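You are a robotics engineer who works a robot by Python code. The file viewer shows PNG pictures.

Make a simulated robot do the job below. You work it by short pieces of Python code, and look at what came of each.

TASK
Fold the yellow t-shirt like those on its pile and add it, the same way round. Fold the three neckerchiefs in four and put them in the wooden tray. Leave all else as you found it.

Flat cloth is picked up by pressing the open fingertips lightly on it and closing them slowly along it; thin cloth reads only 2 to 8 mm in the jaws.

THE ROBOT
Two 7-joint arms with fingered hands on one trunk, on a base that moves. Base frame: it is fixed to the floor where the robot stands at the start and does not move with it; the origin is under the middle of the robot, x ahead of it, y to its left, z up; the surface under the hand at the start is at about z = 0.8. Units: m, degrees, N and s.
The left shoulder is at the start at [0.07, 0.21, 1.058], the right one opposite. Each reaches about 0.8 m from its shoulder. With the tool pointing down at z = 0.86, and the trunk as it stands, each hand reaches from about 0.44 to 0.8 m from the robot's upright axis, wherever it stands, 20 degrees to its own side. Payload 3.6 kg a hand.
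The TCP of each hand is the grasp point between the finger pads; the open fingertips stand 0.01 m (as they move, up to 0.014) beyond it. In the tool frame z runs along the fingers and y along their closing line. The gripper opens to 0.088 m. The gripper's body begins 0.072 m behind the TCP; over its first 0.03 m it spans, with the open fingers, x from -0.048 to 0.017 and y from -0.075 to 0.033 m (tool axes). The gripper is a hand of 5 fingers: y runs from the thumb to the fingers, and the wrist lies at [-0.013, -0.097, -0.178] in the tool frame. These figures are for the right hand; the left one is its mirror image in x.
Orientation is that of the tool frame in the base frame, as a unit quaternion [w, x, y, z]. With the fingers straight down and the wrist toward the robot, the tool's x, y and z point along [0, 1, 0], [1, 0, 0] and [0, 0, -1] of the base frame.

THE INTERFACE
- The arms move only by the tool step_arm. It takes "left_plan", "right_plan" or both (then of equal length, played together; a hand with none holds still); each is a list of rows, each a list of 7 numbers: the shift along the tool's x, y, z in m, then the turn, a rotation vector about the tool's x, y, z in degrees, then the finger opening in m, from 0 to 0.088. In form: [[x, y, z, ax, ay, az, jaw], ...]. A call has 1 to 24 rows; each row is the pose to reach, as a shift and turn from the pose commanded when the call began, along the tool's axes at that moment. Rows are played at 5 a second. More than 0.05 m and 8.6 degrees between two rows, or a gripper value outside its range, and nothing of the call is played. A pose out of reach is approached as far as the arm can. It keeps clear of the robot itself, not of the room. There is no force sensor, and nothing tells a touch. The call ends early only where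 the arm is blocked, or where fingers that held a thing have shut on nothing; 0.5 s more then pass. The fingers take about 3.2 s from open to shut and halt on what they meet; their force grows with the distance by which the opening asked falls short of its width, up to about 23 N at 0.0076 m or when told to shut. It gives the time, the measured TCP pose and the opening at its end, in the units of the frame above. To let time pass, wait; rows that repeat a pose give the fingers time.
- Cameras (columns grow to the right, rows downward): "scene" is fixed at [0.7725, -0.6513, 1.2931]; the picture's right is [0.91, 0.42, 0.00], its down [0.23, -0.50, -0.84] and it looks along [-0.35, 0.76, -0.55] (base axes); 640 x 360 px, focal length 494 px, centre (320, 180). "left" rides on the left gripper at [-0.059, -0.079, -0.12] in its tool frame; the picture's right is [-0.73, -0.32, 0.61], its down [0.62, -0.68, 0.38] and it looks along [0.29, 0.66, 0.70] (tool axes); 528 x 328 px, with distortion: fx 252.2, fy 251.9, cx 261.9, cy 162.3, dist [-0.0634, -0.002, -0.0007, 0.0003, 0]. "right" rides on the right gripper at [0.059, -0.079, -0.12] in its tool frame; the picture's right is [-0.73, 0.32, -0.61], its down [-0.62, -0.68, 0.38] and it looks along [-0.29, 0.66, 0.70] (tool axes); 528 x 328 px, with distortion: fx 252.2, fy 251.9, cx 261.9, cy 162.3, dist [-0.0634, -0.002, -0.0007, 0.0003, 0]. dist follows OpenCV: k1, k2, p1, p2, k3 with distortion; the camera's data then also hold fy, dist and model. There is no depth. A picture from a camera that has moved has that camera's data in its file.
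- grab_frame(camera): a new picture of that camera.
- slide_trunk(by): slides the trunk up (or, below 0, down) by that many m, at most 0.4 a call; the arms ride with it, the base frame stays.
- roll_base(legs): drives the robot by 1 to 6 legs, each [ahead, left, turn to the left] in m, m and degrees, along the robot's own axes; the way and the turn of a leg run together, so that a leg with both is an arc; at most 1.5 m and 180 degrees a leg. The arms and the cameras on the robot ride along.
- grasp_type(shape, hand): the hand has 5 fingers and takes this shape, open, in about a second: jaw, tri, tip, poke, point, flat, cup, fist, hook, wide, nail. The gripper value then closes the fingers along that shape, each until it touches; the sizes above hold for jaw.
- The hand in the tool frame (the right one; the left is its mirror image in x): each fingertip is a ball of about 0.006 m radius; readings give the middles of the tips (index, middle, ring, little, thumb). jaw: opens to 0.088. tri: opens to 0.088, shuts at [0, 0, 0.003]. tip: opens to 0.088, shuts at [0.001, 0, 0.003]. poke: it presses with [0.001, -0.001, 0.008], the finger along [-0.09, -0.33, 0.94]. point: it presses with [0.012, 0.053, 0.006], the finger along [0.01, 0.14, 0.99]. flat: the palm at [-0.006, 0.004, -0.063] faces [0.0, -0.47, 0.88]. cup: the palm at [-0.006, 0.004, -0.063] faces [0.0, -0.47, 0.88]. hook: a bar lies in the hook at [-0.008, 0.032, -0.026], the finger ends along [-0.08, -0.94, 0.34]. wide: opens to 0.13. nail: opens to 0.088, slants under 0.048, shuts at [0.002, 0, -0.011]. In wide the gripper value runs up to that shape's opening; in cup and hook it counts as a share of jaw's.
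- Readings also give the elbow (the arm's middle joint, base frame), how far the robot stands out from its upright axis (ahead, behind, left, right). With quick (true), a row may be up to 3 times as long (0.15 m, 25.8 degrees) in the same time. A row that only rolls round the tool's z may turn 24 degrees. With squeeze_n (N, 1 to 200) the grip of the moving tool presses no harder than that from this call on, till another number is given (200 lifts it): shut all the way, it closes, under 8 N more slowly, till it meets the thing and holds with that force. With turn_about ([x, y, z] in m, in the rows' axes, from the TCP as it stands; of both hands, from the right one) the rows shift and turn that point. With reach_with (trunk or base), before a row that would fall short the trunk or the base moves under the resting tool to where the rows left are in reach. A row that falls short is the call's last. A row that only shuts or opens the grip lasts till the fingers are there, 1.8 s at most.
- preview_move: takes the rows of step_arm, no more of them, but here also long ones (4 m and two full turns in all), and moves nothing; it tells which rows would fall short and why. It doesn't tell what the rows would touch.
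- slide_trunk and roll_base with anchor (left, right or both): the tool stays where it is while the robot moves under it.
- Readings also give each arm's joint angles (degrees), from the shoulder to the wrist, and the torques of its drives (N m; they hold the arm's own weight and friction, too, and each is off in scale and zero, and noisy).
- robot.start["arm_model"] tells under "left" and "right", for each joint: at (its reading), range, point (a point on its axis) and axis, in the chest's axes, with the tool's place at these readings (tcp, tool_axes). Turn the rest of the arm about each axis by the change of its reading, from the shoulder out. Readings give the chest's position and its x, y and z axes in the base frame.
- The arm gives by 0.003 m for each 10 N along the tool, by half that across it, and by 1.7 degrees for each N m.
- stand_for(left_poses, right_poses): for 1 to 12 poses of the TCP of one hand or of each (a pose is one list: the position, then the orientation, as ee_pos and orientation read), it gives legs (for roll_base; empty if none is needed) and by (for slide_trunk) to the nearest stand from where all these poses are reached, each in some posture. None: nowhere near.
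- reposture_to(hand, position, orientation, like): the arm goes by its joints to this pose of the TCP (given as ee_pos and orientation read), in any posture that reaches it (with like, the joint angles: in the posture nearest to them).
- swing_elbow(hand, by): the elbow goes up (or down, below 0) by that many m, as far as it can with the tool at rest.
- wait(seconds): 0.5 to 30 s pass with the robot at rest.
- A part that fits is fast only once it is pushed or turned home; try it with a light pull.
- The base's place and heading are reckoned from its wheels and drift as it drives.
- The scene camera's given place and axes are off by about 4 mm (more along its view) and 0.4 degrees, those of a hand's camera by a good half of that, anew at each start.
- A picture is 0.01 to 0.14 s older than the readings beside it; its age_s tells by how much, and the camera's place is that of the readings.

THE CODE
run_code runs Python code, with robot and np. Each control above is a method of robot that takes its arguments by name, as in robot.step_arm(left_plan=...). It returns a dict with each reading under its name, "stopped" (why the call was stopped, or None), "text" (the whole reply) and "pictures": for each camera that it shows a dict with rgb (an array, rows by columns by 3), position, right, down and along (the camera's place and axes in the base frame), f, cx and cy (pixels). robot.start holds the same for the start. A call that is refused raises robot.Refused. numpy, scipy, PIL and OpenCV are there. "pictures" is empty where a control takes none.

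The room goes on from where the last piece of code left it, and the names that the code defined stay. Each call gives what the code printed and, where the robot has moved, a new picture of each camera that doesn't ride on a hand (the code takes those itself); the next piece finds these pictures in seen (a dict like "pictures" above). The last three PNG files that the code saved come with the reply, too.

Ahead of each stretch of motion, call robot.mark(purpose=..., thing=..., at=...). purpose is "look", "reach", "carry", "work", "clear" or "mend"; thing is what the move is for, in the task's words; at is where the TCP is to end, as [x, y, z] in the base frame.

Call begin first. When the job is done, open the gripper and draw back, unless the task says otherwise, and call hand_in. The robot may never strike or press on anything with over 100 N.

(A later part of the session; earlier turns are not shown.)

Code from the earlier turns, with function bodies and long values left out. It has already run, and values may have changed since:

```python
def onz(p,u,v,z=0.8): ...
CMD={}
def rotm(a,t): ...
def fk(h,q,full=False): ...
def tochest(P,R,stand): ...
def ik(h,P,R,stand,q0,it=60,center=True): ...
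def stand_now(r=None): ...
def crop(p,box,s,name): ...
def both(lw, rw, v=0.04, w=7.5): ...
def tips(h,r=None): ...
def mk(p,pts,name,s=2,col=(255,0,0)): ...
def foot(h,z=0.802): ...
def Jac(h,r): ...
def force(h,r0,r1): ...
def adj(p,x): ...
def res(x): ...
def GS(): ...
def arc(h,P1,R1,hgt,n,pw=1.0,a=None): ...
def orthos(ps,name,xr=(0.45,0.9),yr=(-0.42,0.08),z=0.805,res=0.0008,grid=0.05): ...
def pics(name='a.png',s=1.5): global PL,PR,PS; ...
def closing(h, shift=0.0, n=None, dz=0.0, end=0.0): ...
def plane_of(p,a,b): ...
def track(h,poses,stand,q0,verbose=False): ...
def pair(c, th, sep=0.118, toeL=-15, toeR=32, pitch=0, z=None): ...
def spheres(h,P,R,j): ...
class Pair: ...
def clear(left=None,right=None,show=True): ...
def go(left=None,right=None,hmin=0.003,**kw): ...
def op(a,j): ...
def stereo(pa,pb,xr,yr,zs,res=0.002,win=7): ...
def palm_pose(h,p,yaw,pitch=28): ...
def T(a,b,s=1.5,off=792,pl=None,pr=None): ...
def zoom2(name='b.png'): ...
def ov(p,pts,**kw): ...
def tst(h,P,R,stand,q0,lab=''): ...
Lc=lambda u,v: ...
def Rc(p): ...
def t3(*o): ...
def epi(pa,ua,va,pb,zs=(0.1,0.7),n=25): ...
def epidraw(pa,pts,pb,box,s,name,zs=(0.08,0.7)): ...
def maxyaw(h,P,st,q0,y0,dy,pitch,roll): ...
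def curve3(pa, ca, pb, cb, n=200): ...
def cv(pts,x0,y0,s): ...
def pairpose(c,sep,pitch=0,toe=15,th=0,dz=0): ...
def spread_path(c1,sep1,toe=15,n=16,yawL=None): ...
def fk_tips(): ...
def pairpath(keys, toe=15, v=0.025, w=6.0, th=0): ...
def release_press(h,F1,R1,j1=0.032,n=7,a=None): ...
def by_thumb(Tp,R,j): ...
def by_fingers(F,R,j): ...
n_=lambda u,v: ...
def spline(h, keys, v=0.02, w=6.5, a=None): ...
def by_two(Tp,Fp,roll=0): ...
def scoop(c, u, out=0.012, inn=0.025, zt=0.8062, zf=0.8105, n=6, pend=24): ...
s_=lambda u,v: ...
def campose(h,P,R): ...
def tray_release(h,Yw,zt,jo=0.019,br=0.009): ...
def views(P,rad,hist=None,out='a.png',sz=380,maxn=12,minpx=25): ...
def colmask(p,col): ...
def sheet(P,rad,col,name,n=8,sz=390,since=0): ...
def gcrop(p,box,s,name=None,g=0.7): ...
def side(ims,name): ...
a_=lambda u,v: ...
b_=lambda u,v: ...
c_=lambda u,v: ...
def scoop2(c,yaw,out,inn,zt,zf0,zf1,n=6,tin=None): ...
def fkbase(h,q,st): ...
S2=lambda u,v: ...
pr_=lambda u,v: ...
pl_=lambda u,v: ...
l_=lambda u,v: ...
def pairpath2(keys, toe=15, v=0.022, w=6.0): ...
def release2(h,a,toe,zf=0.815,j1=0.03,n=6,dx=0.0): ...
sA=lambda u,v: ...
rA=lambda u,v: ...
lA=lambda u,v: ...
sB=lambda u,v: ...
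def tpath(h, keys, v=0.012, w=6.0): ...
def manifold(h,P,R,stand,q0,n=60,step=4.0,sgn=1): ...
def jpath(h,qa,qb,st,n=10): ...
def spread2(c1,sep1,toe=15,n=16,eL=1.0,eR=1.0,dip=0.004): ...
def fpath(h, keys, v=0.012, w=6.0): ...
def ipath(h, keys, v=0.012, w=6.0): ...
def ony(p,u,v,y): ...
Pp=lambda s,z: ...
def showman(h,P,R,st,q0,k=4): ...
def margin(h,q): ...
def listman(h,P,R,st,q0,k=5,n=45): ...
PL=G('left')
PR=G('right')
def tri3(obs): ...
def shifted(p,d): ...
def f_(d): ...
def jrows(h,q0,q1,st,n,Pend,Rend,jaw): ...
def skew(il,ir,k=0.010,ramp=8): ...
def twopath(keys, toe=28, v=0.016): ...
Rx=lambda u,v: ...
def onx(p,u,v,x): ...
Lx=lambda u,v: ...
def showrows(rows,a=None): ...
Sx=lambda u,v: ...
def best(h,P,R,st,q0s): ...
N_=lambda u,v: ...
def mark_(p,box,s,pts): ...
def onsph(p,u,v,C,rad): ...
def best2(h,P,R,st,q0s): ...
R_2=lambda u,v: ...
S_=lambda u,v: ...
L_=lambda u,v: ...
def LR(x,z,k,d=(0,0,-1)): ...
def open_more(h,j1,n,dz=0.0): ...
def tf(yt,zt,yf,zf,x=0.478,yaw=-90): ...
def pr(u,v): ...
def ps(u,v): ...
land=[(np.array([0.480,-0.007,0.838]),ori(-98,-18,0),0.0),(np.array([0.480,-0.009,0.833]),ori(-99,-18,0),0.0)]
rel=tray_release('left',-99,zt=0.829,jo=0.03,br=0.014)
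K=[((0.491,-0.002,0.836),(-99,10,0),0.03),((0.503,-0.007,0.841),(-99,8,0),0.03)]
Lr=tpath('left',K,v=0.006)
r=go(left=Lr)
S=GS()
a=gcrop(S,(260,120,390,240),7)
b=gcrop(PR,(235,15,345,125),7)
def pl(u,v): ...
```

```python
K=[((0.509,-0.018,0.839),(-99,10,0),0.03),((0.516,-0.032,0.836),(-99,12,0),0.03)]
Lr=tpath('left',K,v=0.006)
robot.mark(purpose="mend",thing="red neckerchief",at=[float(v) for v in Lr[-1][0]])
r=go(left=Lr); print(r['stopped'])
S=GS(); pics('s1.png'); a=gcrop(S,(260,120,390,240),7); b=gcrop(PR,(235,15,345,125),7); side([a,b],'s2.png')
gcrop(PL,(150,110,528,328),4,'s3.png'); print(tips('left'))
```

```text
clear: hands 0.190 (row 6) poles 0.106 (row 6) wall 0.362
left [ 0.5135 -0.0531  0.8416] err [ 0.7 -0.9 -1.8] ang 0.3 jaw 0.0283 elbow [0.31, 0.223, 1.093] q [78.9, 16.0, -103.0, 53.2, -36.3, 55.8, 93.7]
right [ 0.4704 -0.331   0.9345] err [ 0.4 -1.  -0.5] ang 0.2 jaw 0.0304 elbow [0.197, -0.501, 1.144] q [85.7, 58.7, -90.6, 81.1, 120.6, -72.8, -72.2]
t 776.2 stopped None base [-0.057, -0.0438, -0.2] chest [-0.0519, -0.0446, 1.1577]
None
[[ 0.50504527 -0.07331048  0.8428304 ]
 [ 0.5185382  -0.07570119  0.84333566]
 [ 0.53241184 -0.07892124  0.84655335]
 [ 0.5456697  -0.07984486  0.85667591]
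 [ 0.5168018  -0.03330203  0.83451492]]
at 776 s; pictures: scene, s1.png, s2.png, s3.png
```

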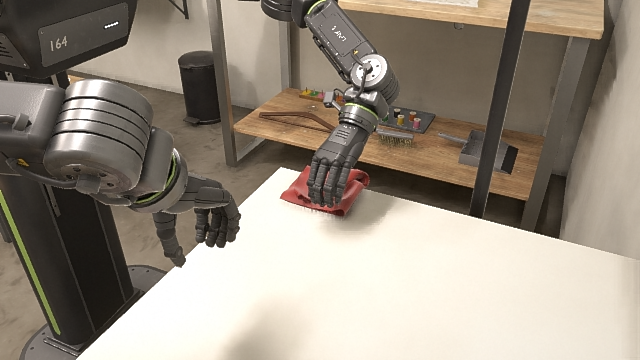

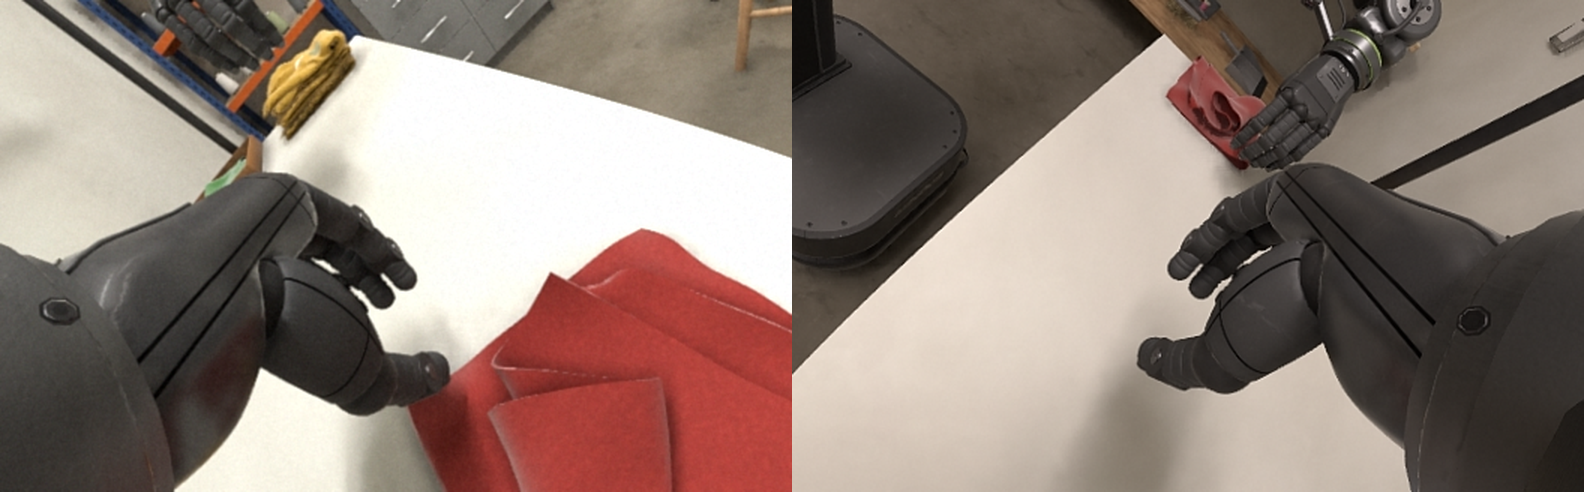

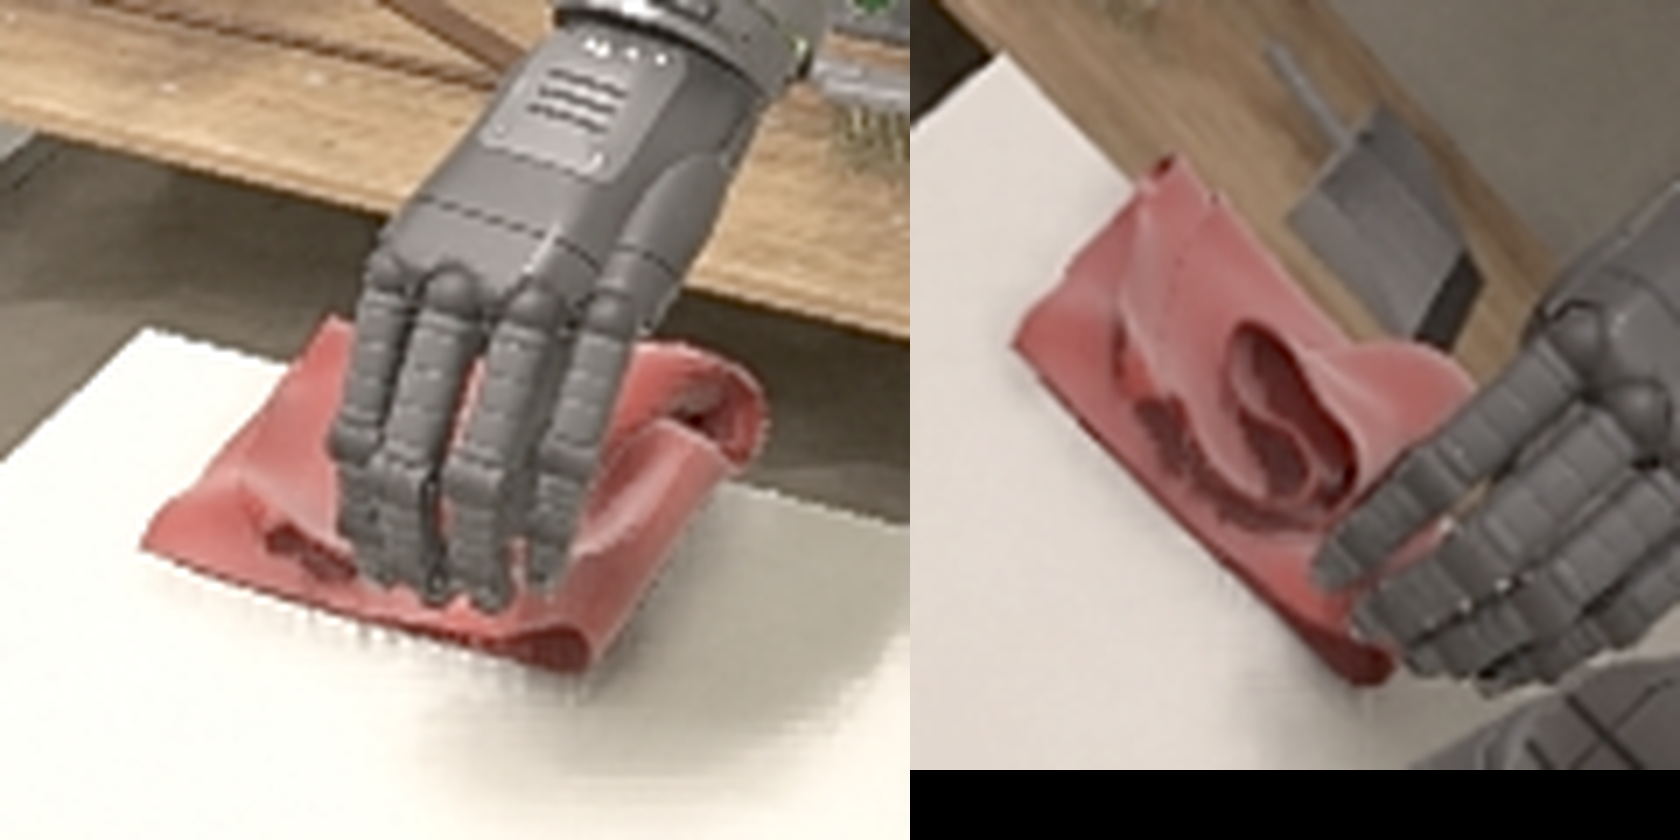

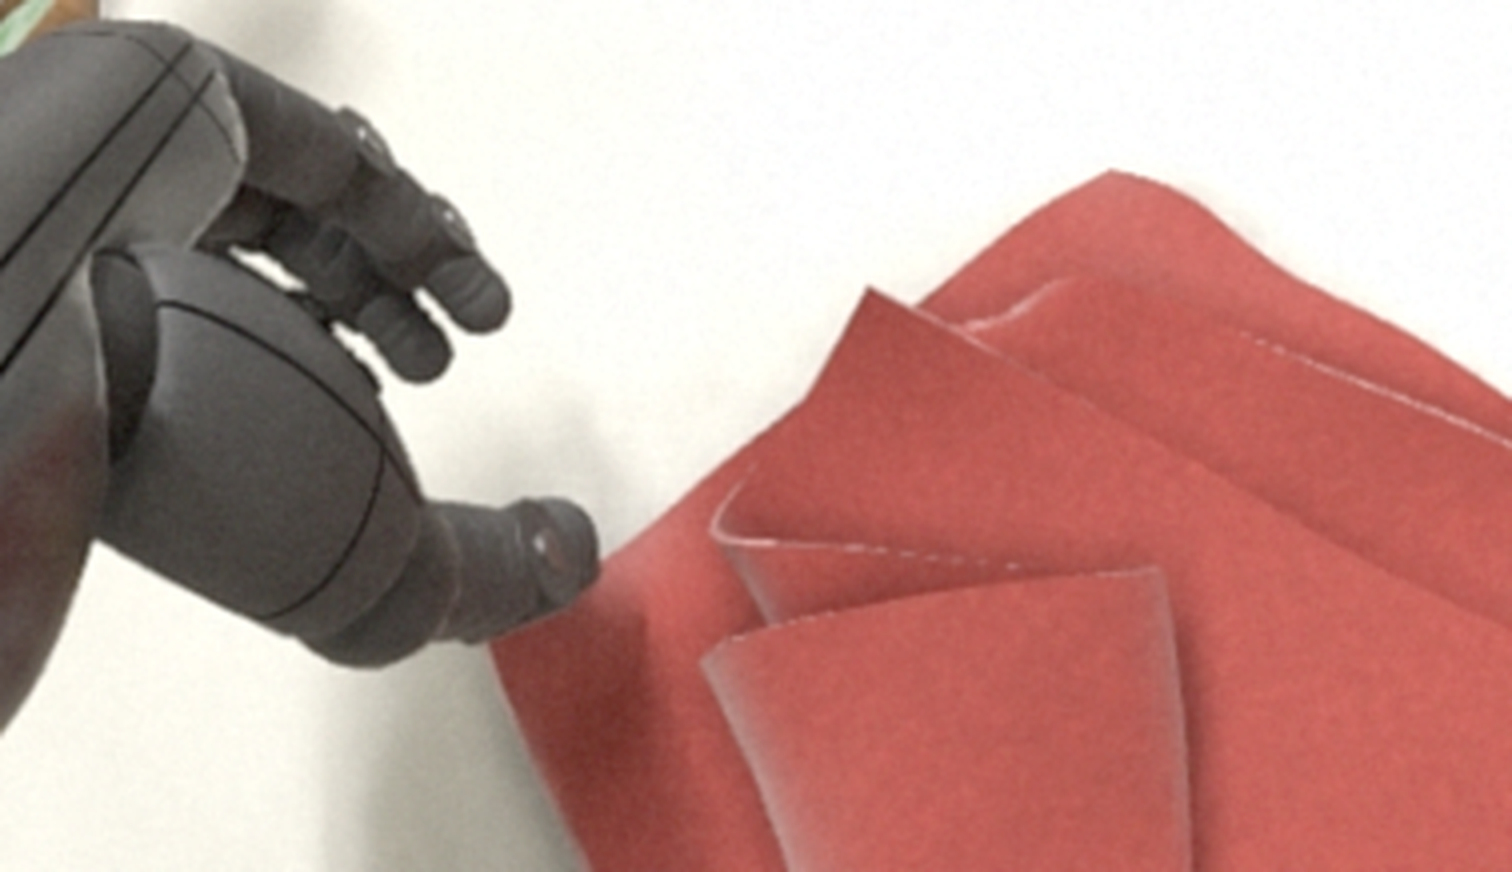

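```python
def pl(u,v): return (PL,150+u/4,110+v/4)
print('flap tip',tri3([pl(1160,570),pr(1240,325)]))
print('flap root in',tri3([pl(702,660),pr(1352,495)]))
print('flap root out',tri3([pl(713,528),pr(1305,495)]))
print('outer corner',[np.round(onz(*pl(868,288),z),3) for z in (0.815,0.82,0.83,0.84)])
gcrop(PR,(248,30,318,105),14,'s1.png')
orthos([PL,PR,S],'s2.png',(0.40,0.58),(-0.07,0.11),0.82,0.0003,0.02)
```

```text
flap tip (array([0.4647, 0.0142, 0.8178]), array([0.0001, 0.0001]))
flap root in (array([ 0.5122, -0.0107,  0.8209]), array([0.0005, 0.0005]))
flap root out (array([ 0.501 , -0.0248,  0.8202]), array([0.0005, 0.0005]))
outer corner [array([ 0.462, -0.041,  0.815]), array([ 0.462, -0.037,  0.82 ]), array([ 0.463, -0.029,  0.83 ]), array([ 0.464, -0.022,  0.84 ])]
at 776 s; pictures: s1.png, s2.png
```

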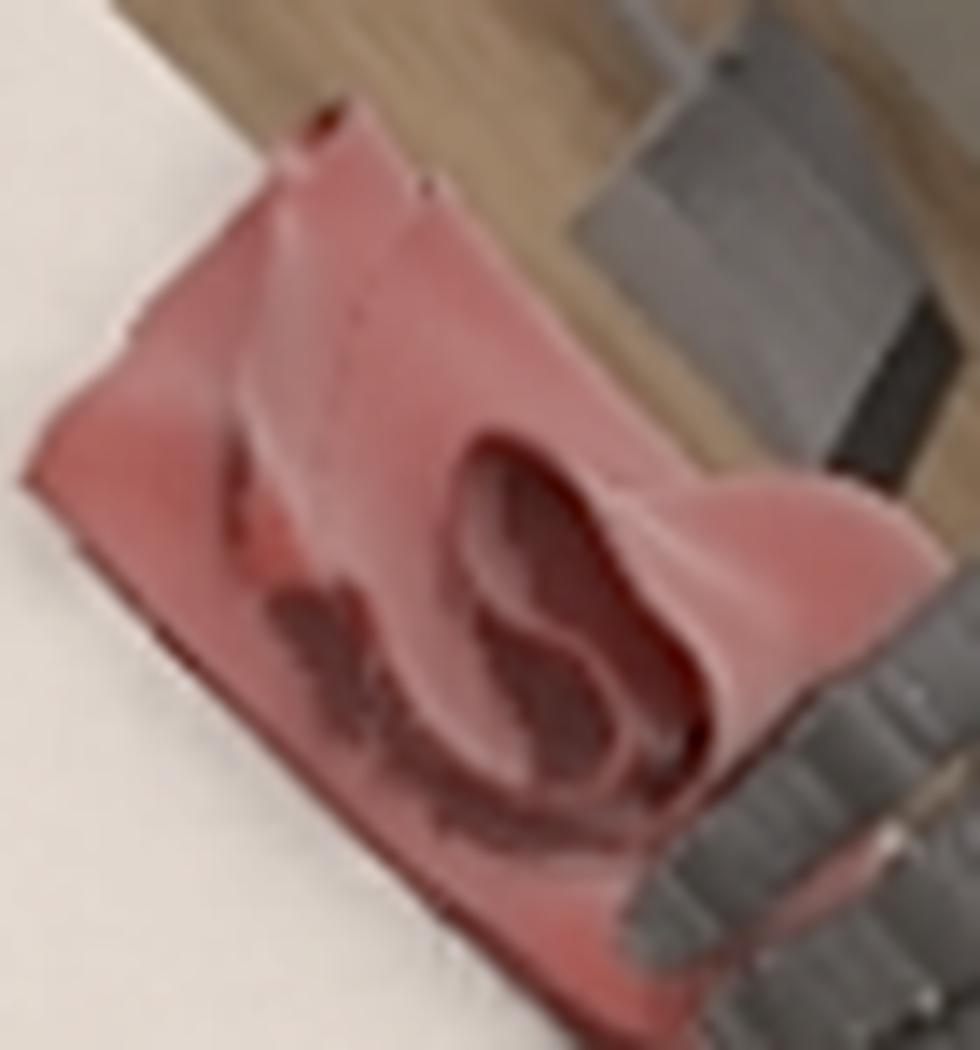

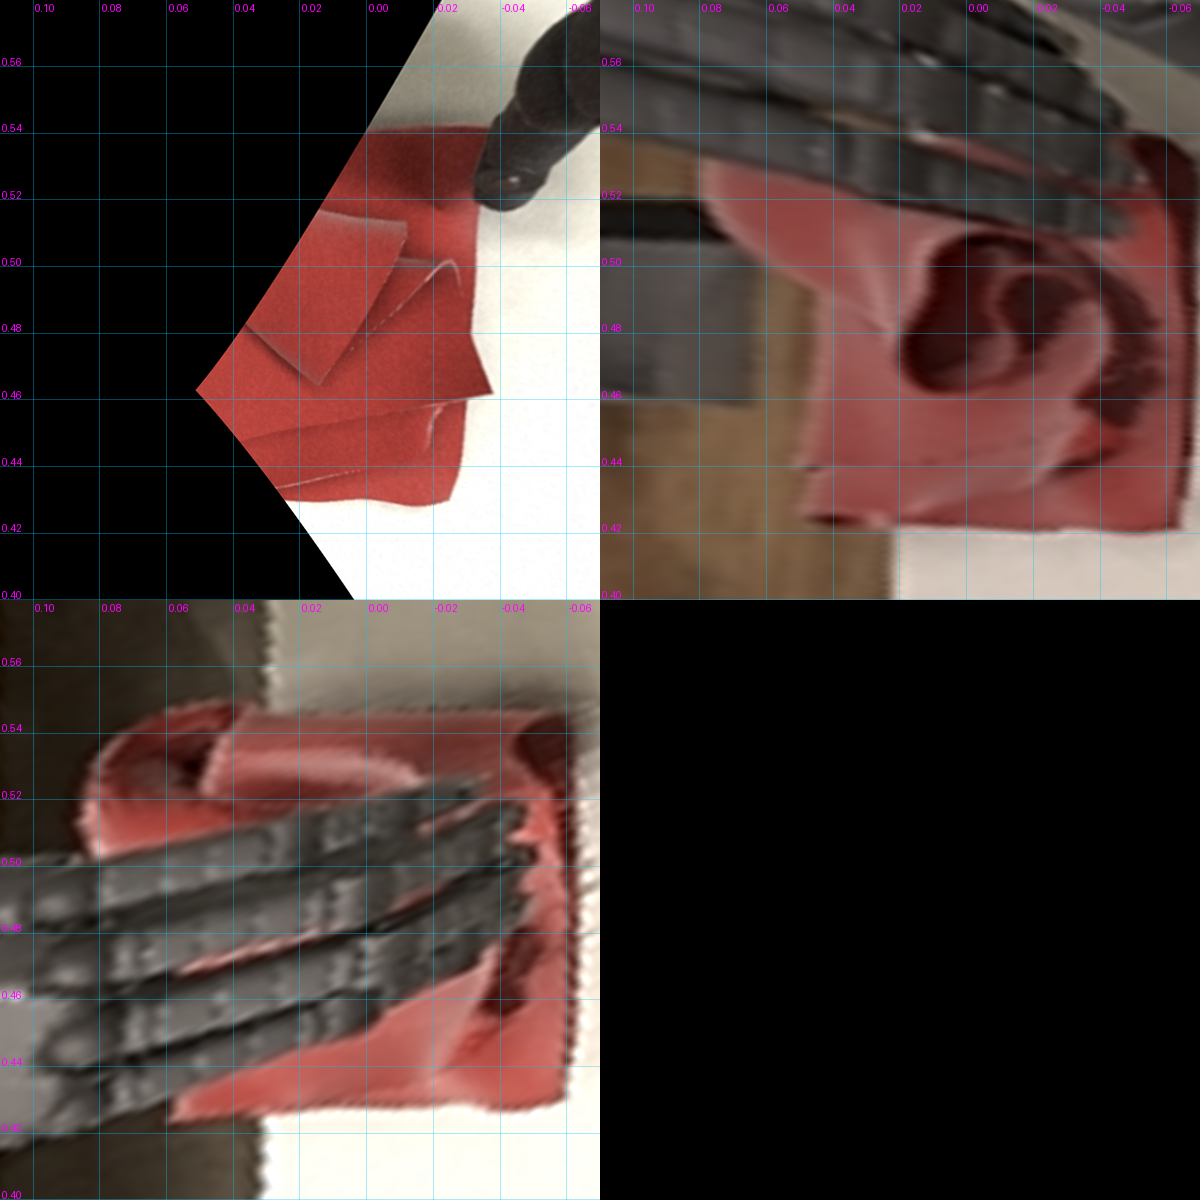

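```python
K=[((0.512,-0.028,0.852),(-96,13,0),0.035),((0.485,0.005,0.866),(-88,16,0),0.05),((0.456,0.030,0.858),(-82,18,0),0.06),((0.452,0.032,0.840),(-80,18,0),0.06)]
Lr=tpath('left',K,v=0.014)
print(len(Lr))
robot.mark(purpose="mend",thing="red neckerchief",at=[float(v) for v in Lr[-1][0]])
r=go(left=Lr); print(r['stopped'])
PL0,PR0,S0=PL,PR,S
S=GS(); pics('s1.png'); a=gcrop(S,(260,120,390,240),7); b=gcrop(PR,(235,15,345,125),7); side([a,b],'s2.png')
gcrop(PL,(150,110,528,328),4,'s3.png'); print(tips('left'))
```

```text
11
clear: hands 0.184 (row 1) poles 0.112 (row 0) wall 0.368
left [ 0.4582 -0.0019  0.8524] err [ 0.3 -0.6 -1.7] ang 0.2 jaw 0.0605 elbow [0.263, 0.343, 1.114] q [82.3, 40.2, -109.1, 91.7, -40.2, 24.9, 109.9]
right [ 0.4703 -0.3305  0.9346] err [ 0.3 -0.5 -0.4] ang 0.3 jaw 0.0304 elbow [0.197, -0.501, 1.144] q [85.7, 58.6, -90.6, 81.0, 120.6, -72.8, -72.2]
t 778.8 stopped None base [-0.057, -0.0438, -0.2] chest [-0.0522, -0.044, 1.1577]
None
[[ 0.45942253 -0.03768077  0.86072719]
 [ 0.47292987 -0.03423571  0.86040581]
 [ 0.48705334 -0.0314257   0.86336576]
 [ 0.49915776 -0.02699992  0.87368252]
 [ 0.45188028  0.03114754  0.83876545]]
at 779 s; pictures: scene, s1.png, s2.png, s3.png
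```

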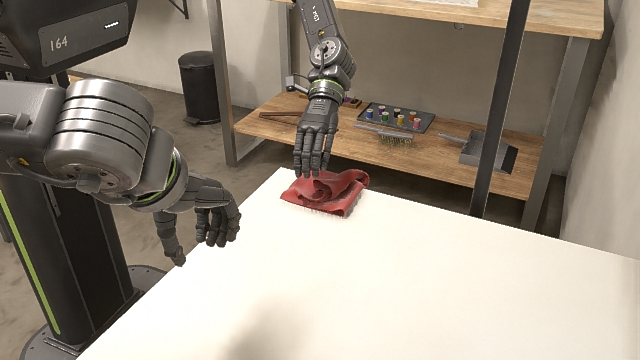

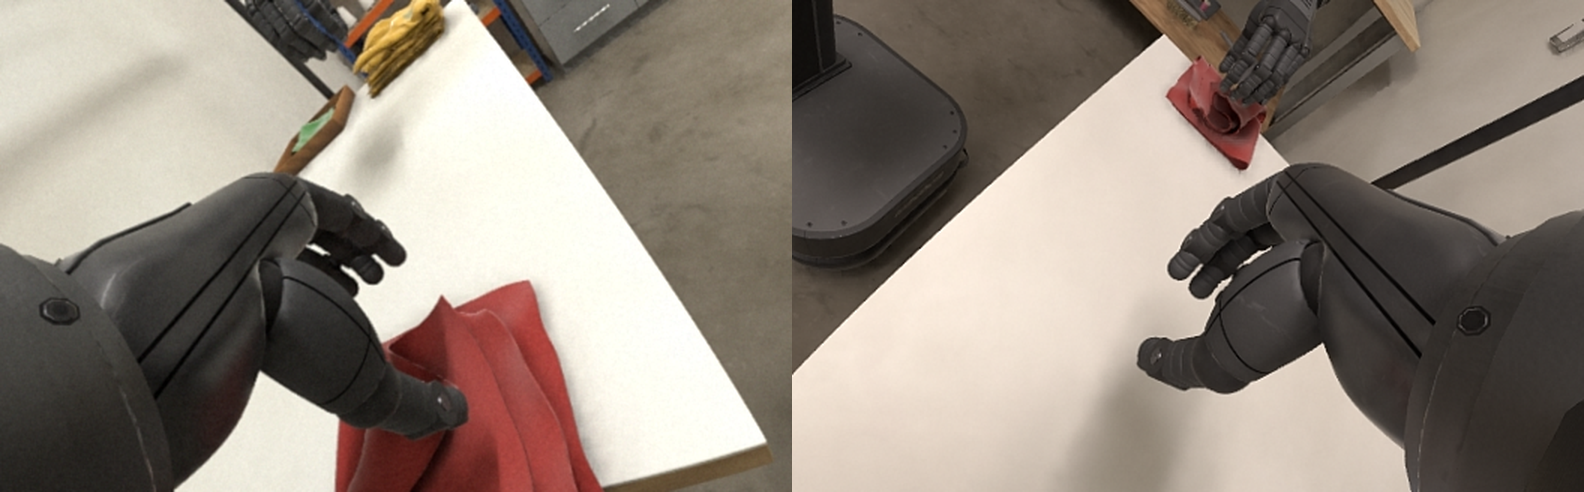

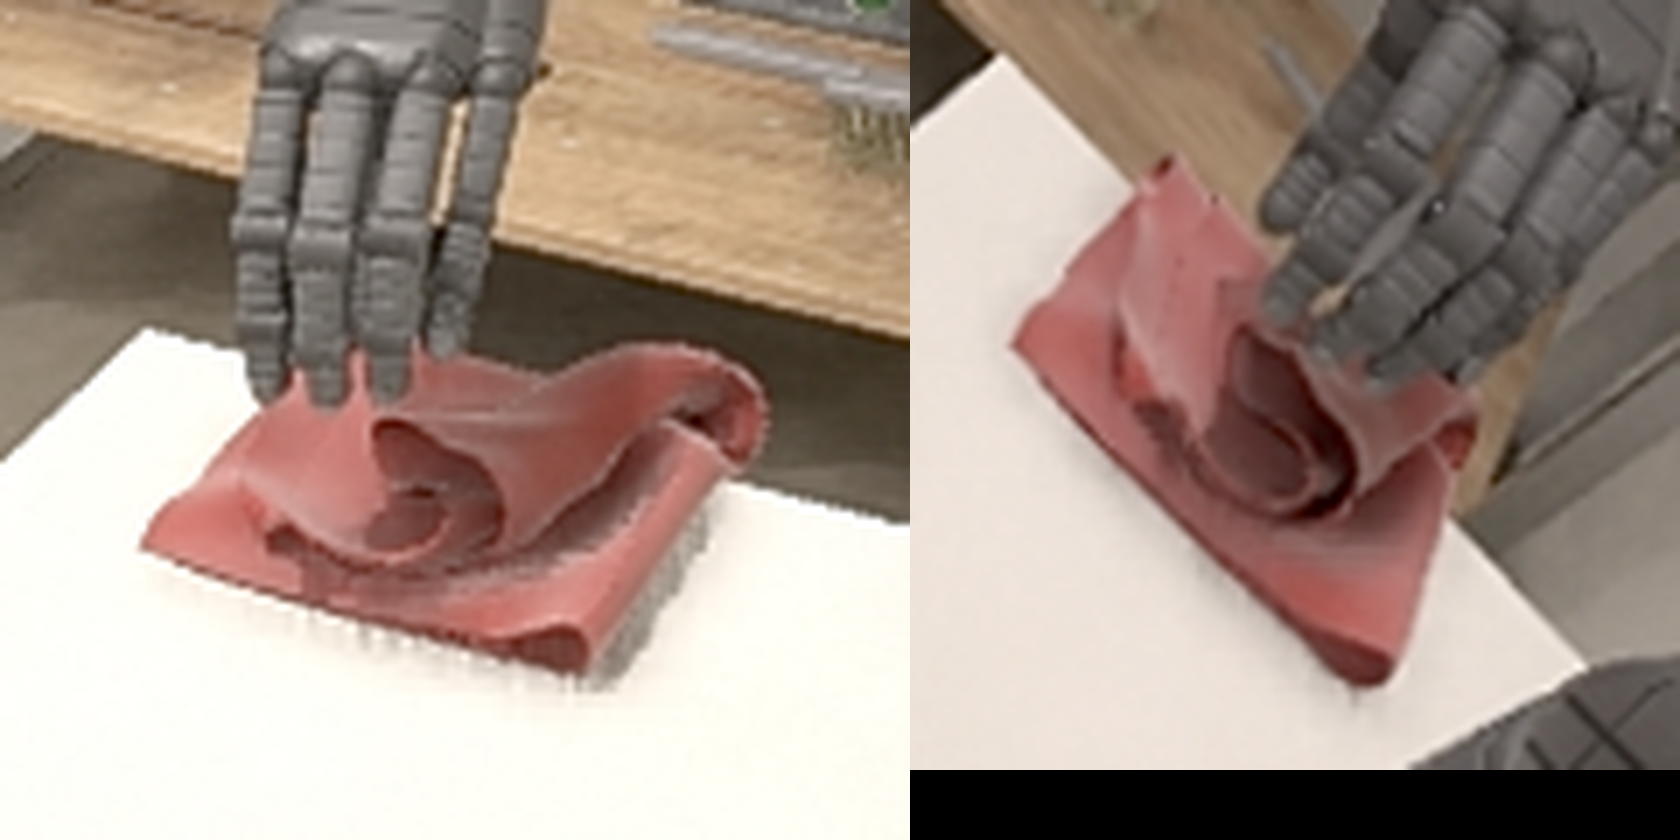

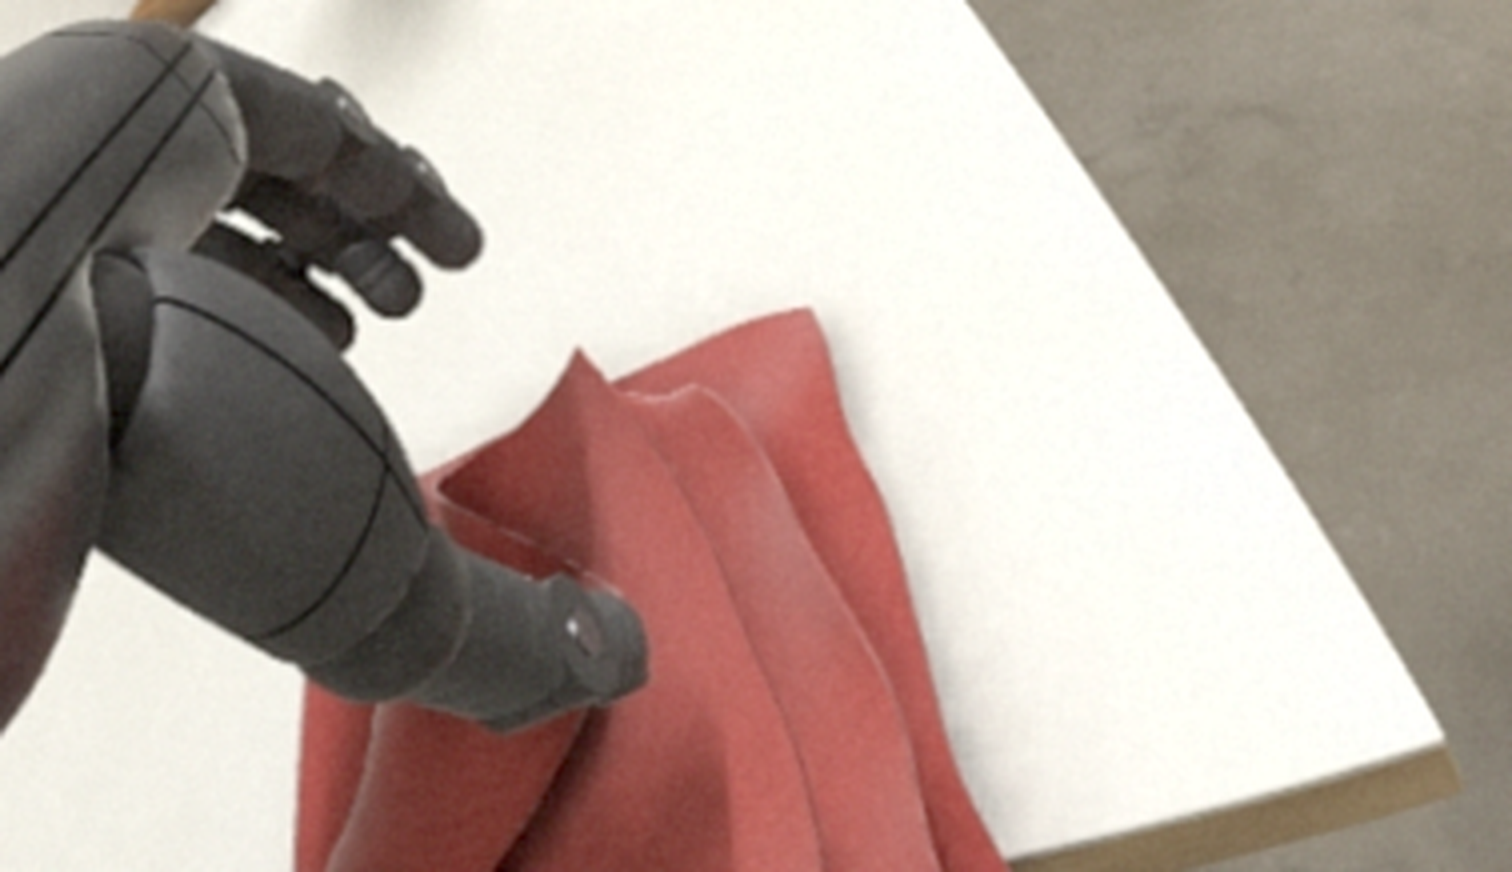

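```python
def pl0(u,v): return (PL0,150+u/4,110+v/4)
print('outer corner',tri3([pl(578,348),pl0(868,288)]))
print('inner corner',tri3([pl(695,385),pl0(1070,277)]))
print('2nd corner',tri3([pl(808,308),pl0(1112,170)]))
print('flap tip',tri3([ps(375,425),pr(1242,322),pl0(1160,570)]))
print('root out',tri3([pl(438,487),pl0(713,528)]))
def edge3(A,Bs):
    out=[]
    for a in A:
        best=None
        for b0,b1 in zip(Bs[:-1],Bs[1:]):
            for t in np.linspace(0,1,40):
                b=(b0[0],b0[1]+(b1[1]-b0[1])*t,b0[2]+(b1[2]-b0[2])*t)
                X,e=tri3([a,b])
                if best is None or e.sum()<best[0]: best=(e.sum(),X)
        out.append(np.round(best[1],4))
    return out
print(edge3([pl(660,460),pl(700,535),pl(740,620),pl(785,740)],[pl0(868,288),pl0(1100,410),pl0(1300,520),pl0(1510,630)]))
print(edge3([pl(590,715),pl(540,800)],[pl0(1160,570),pl0(1180,700),pl0(1190,870)]))
```

```text
outer corner (array([ 0.4623, -0.0373,  0.8195]), array([0., 0.]))
inner corner (array([ 0.4432, -0.0212,  0.8126]), array([0.0001, 0.0001]))
2nd corner (array([ 0.423 , -0.0372,  0.7991]), array([0.0003, 0.0003]))
flap tip (array([0.4629, 0.0135, 0.82  ]), array([0.0035, 0.0015, 0.0023]))
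root out (array([ 0.5025, -0.0265,  0.8164]), array([0.0008, 0.0008]))
[array([ 0.4551, -0.0131,  0.8084]), array([0.4516, 0.0029, 0.806 ]), array([0.4483, 0.0191, 0.8049]), array([0.4451, 0.0373, 0.8049])]
[array([0.4764, 0.0261, 0.8075]), array([0.4844, 0.0366, 0.8111])]
at 779 s; pictures: none, as the robot has not moved
```

```python
K=[((0.453,0.030,0.826),(-80,18,0),0.06),((0.459,0.028,0.8215),(-80,18,0),0.06),((0.473,0.025,0.8225),(-80,18,0),0.06),((0.488,0.021,0.829),(-80,18,0),0.06),((0.503,0.017,0.839),(-80,18,0),0.06)]
Lr=tpath('left',K,v=0.007)
print(len(Lr))
robot.mark(purpose="mend",thing="red neckerchief",at=[float(v) for v in Lr[-1][0]])
r=go(left=Lr); print(r['stopped'])
S=GS(); pics('s1.png'); a=gcrop(S,(260,120,390,240),7); b=gcrop(PR,(235,15,345,125),7); side([a,b],'s2.png')
gcrop(PL,(150,110,528,328),4,'s3.png'); print(tips('left'))
```

```text
13
clear: hands 0.213 (row 12) poles 0.169 (row 12) wall 0.419
left [ 0.5091 -0.0169  0.8513] err [ 0.2 -0.6 -1.8] ang 0.3 jaw 0.0605 elbow [0.284, 0.305, 1.1] q [79.4, 32.0, -104.1, 76.0, -36.9, 32.7, 105.8]
right [ 0.4704 -0.3308  0.9345] err [ 0.4 -0.8 -0.5] ang 0.2 jaw 0.0304 elbow [0.197, -0.501, 1.144] q [85.7, 58.6, -90.6, 81.0, 120.6, -72.8, -72.2]
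t 781.8 stopped None base [-0.057, -0.0438, -0.2] chest [-0.052, -0.0443, 1.1577]
None
[[ 0.51025192 -0.05269963  0.85955586]
 [ 0.52376597 -0.04928017  0.85924318]
 [ 0.53789446 -0.0465035   0.86221063]
 [ 0.55000602 -0.04212185  0.87253783]
 [ 0.50284632  0.01618692  0.83773064]]
at 782 s; pictures: scene, s1.png, s2.png, s3.png
```

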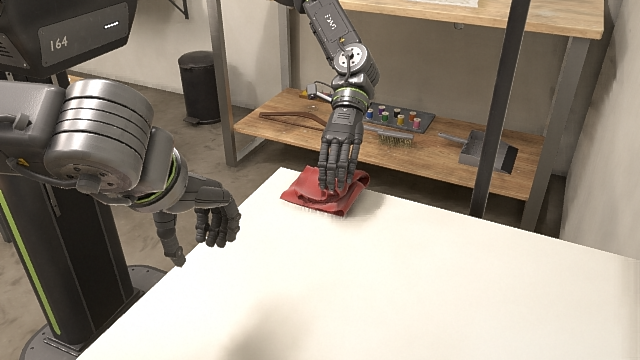

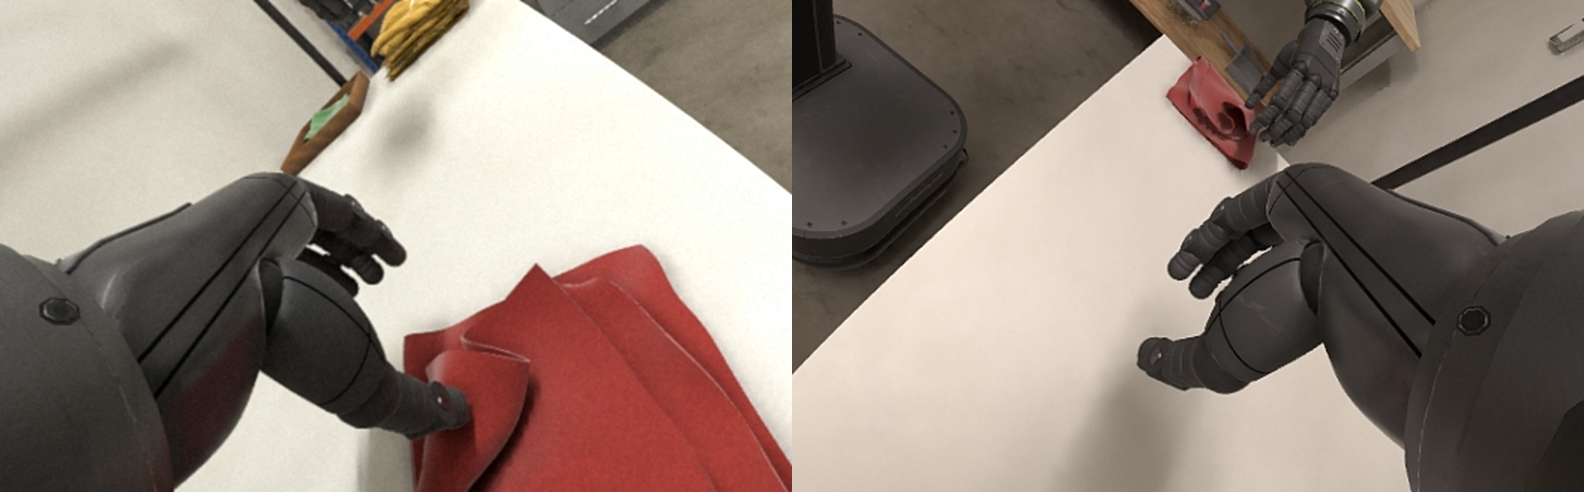

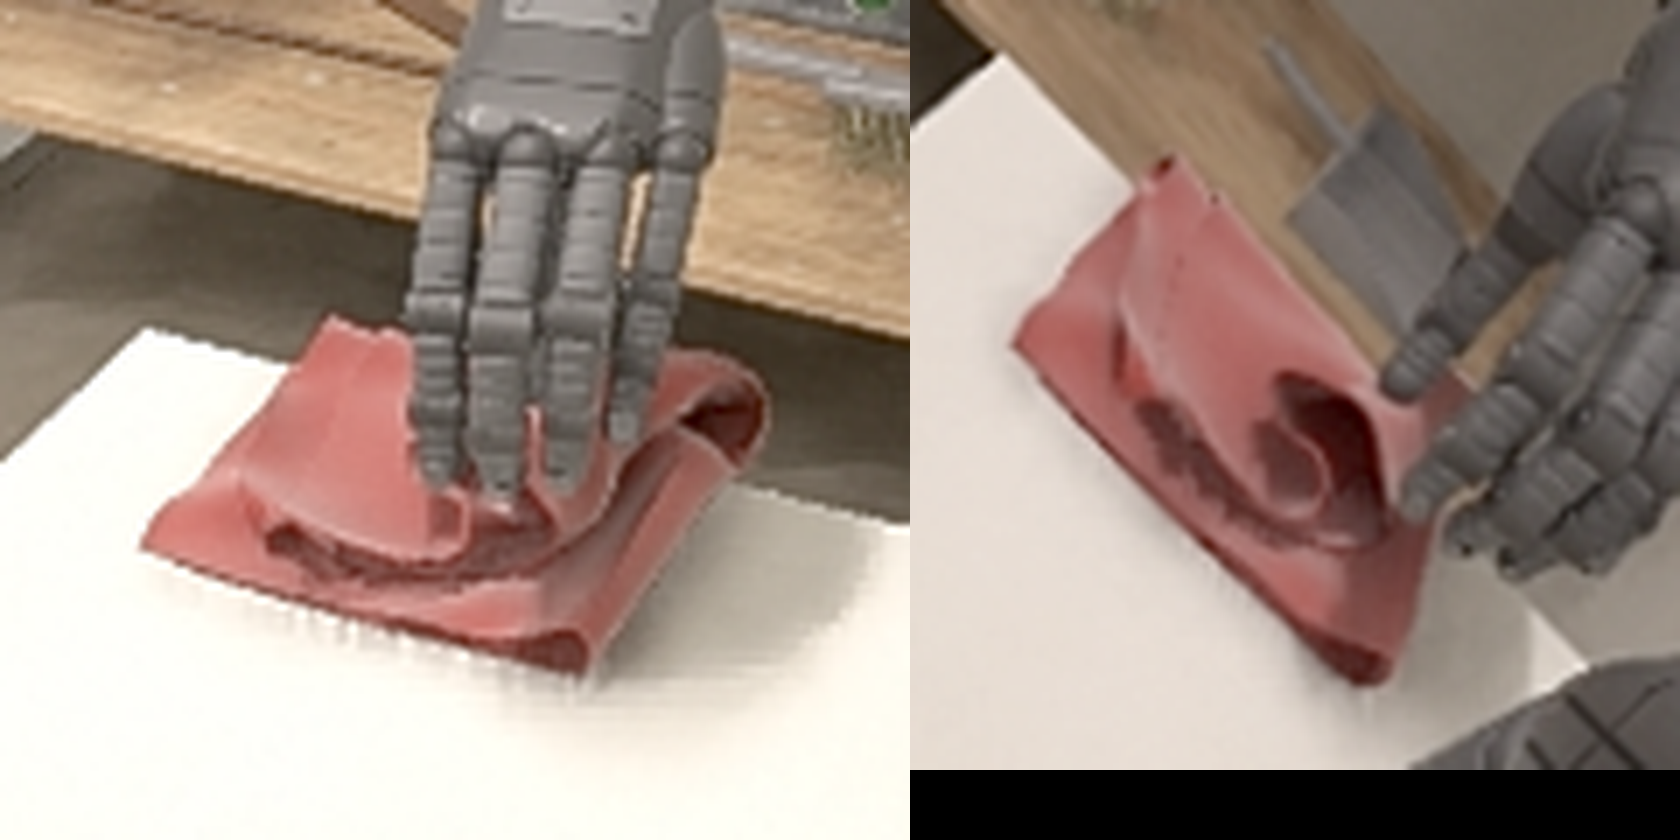

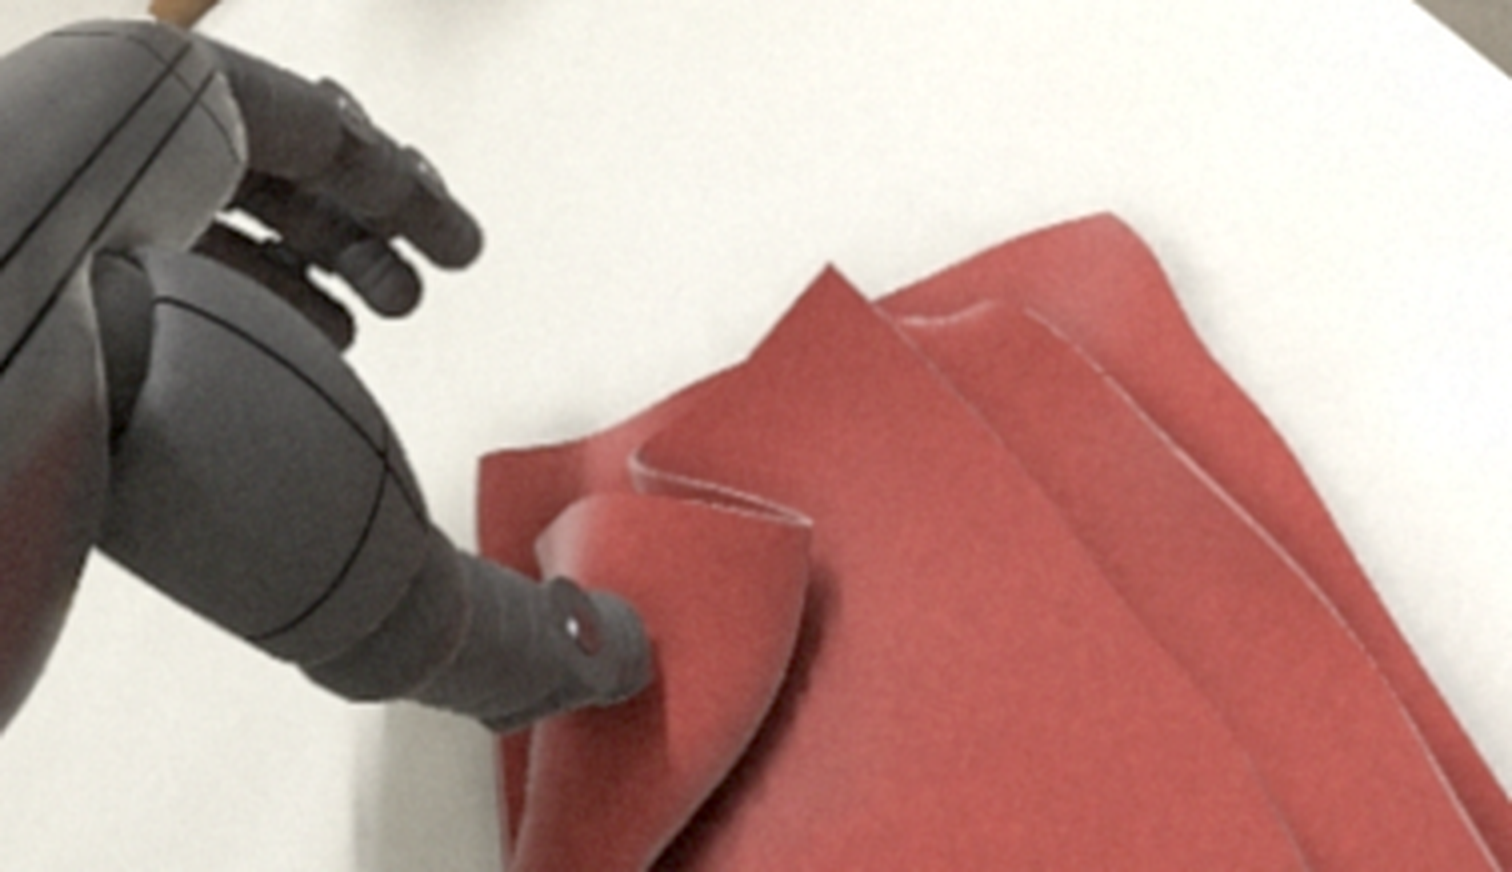

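```python
print('flap tip',tri3([pl(810,522),pr(1280,375)]))
print('root out',tri3([pl(632,462),pr(1322,495)]))
print('root in',tri3([pl(535,545),pr(1385,525)]),tri3([pl(590,497),pr(1365,420)]))
print('outer corner',[np.round(onz(*pl(828,263),z),3) for z in (0.815,0.82,0.83)])
print('tube',[np.round(onz(*pl(u,v),0.818),3) for u,v in ((800,620),(770,720),(720,790),(650,865))])
print('far side',[np.round(onz(*pl(u,v),0.818),3) for u,v in ((535,720),(515,860),(480,457),(500,850))])
gcrop(PR,(248,30,318,105),14,'s1.png')
```

```text
flap tip (array([0.4785, 0.0045, 0.8212]), array([0.0011, 0.0011]))
root out (array([ 0.5043, -0.0196,  0.8203]), array([0.0001, 0.0001]))
root in (array([ 0.5234, -0.0113,  0.8221]), array([0.0006, 0.0006])) (array([ 0.5017, -0.0042,  0.8352]), array([0.0014, 0.0014]))
outer corner [array([ 0.463, -0.043,  0.815]), array([ 0.462, -0.038,  0.82 ]), array([ 0.46 , -0.028,  0.83 ])]
tube [array([0.484, 0.015, 0.818]), array([0.491, 0.027, 0.818]), array([0.5  , 0.033, 0.818]), array([0.512, 0.039, 0.818])]
far side [array([0.53 , 0.015, 0.818]), array([0.535, 0.034, 0.818]), array([ 0.539, -0.04 ,  0.818]), array([0.537, 0.032, 0.818])]
at 782 s; pictures: s1.png
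```

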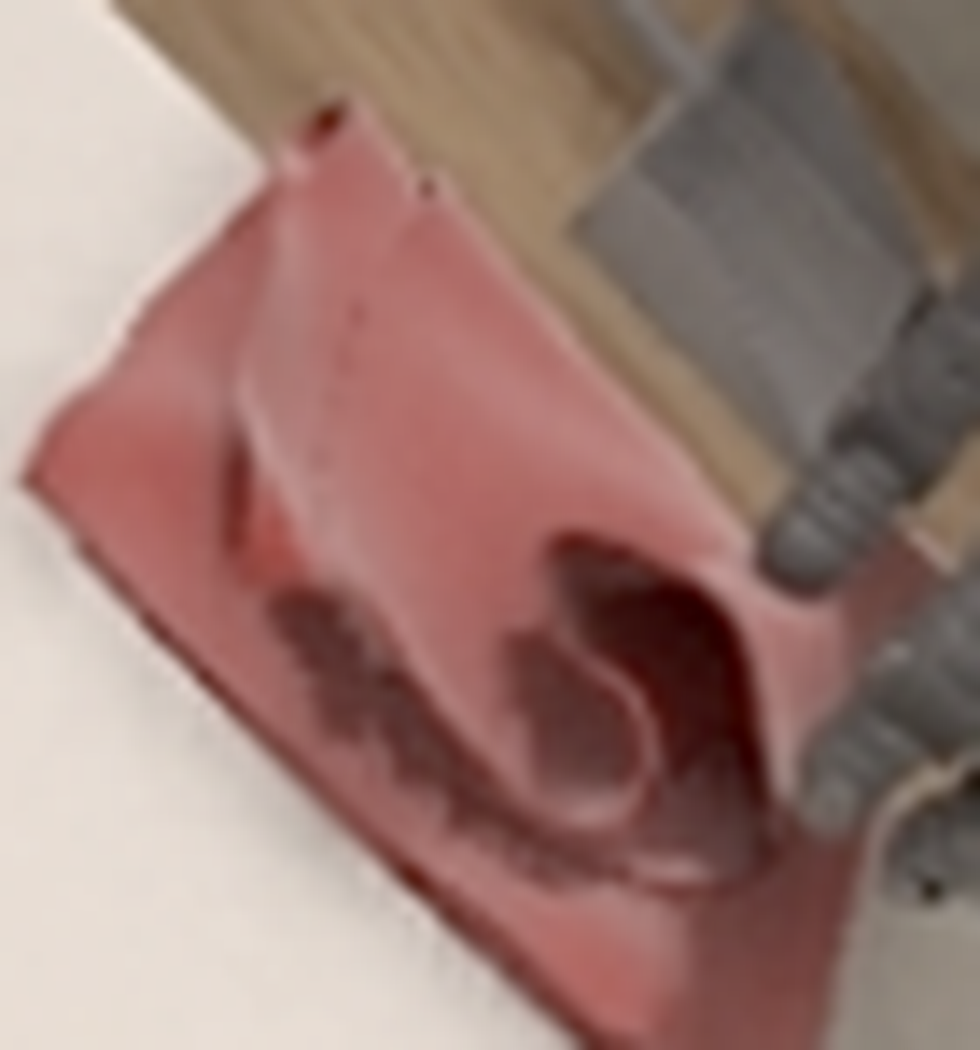

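```python
o=(-80,18,0)
K=[((0.487,0.018,0.842),o,0.06),((0.468,0.016,0.835),o,0.06),((0.466,0.014,0.823),o,0.06),((0.478,0.011,0.8205),o,0.06),((0.498,0.006,0.8215),o,0.06),((0.515,0.001,0.8255),o,0.06)]
Lr=tpath('left',K,v=0.008)
print(len(Lr))
robot.mark(purpose="mend",thing="red neckerchief",at=[float(v) for v in Lr[-1][0]])
r=go(left=Lr); print(r['stopped'])
S=GS(); pics('s1.png'); a=gcrop(S,(260,120,390,240),7); b=gcrop(PR,(235,15,345,125),7); side([a,b],'s2.png')
gcrop(PL,(150,110,528,328),4,'s3.png'); print(tips('left'))
```

```text
15
clear: hands 0.204 (row 14) poles 0.158 (row 14) wall 0.407
left [ 0.5215 -0.0328  0.8379] err [ 0.6 -0.5 -1.7] ang 0.3 jaw 0.0605 elbow [0.291, 0.283, 1.088] q [77.2, 27.4, -102.8, 69.5, -36.2, 33.9, 103.9]
right [ 0.4704 -0.3309  0.9345] err [ 0.4 -0.9 -0.5] ang 0.2 jaw 0.0304 elbow [0.197, -0.501, 1.144] q [85.7, 58.7, -90.6, 81.0, 120.6, -72.8, -72.2]
t 785.3 stopped None base [-0.057, -0.0438, -0.2] chest [-0.0519, -0.0444, 1.1577]
None
[[ 0.52265192 -0.06859963  0.84615586]
 [ 0.53616597 -0.06518017  0.84584318]
 [ 0.55029446 -0.0624035   0.84881063]
 [ 0.56240602 -0.05802185  0.85913783]
 [ 0.51524632  0.00028692  0.82433064]]
at 785 s; pictures: scene, s1.png, s2.png, s3.png
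```

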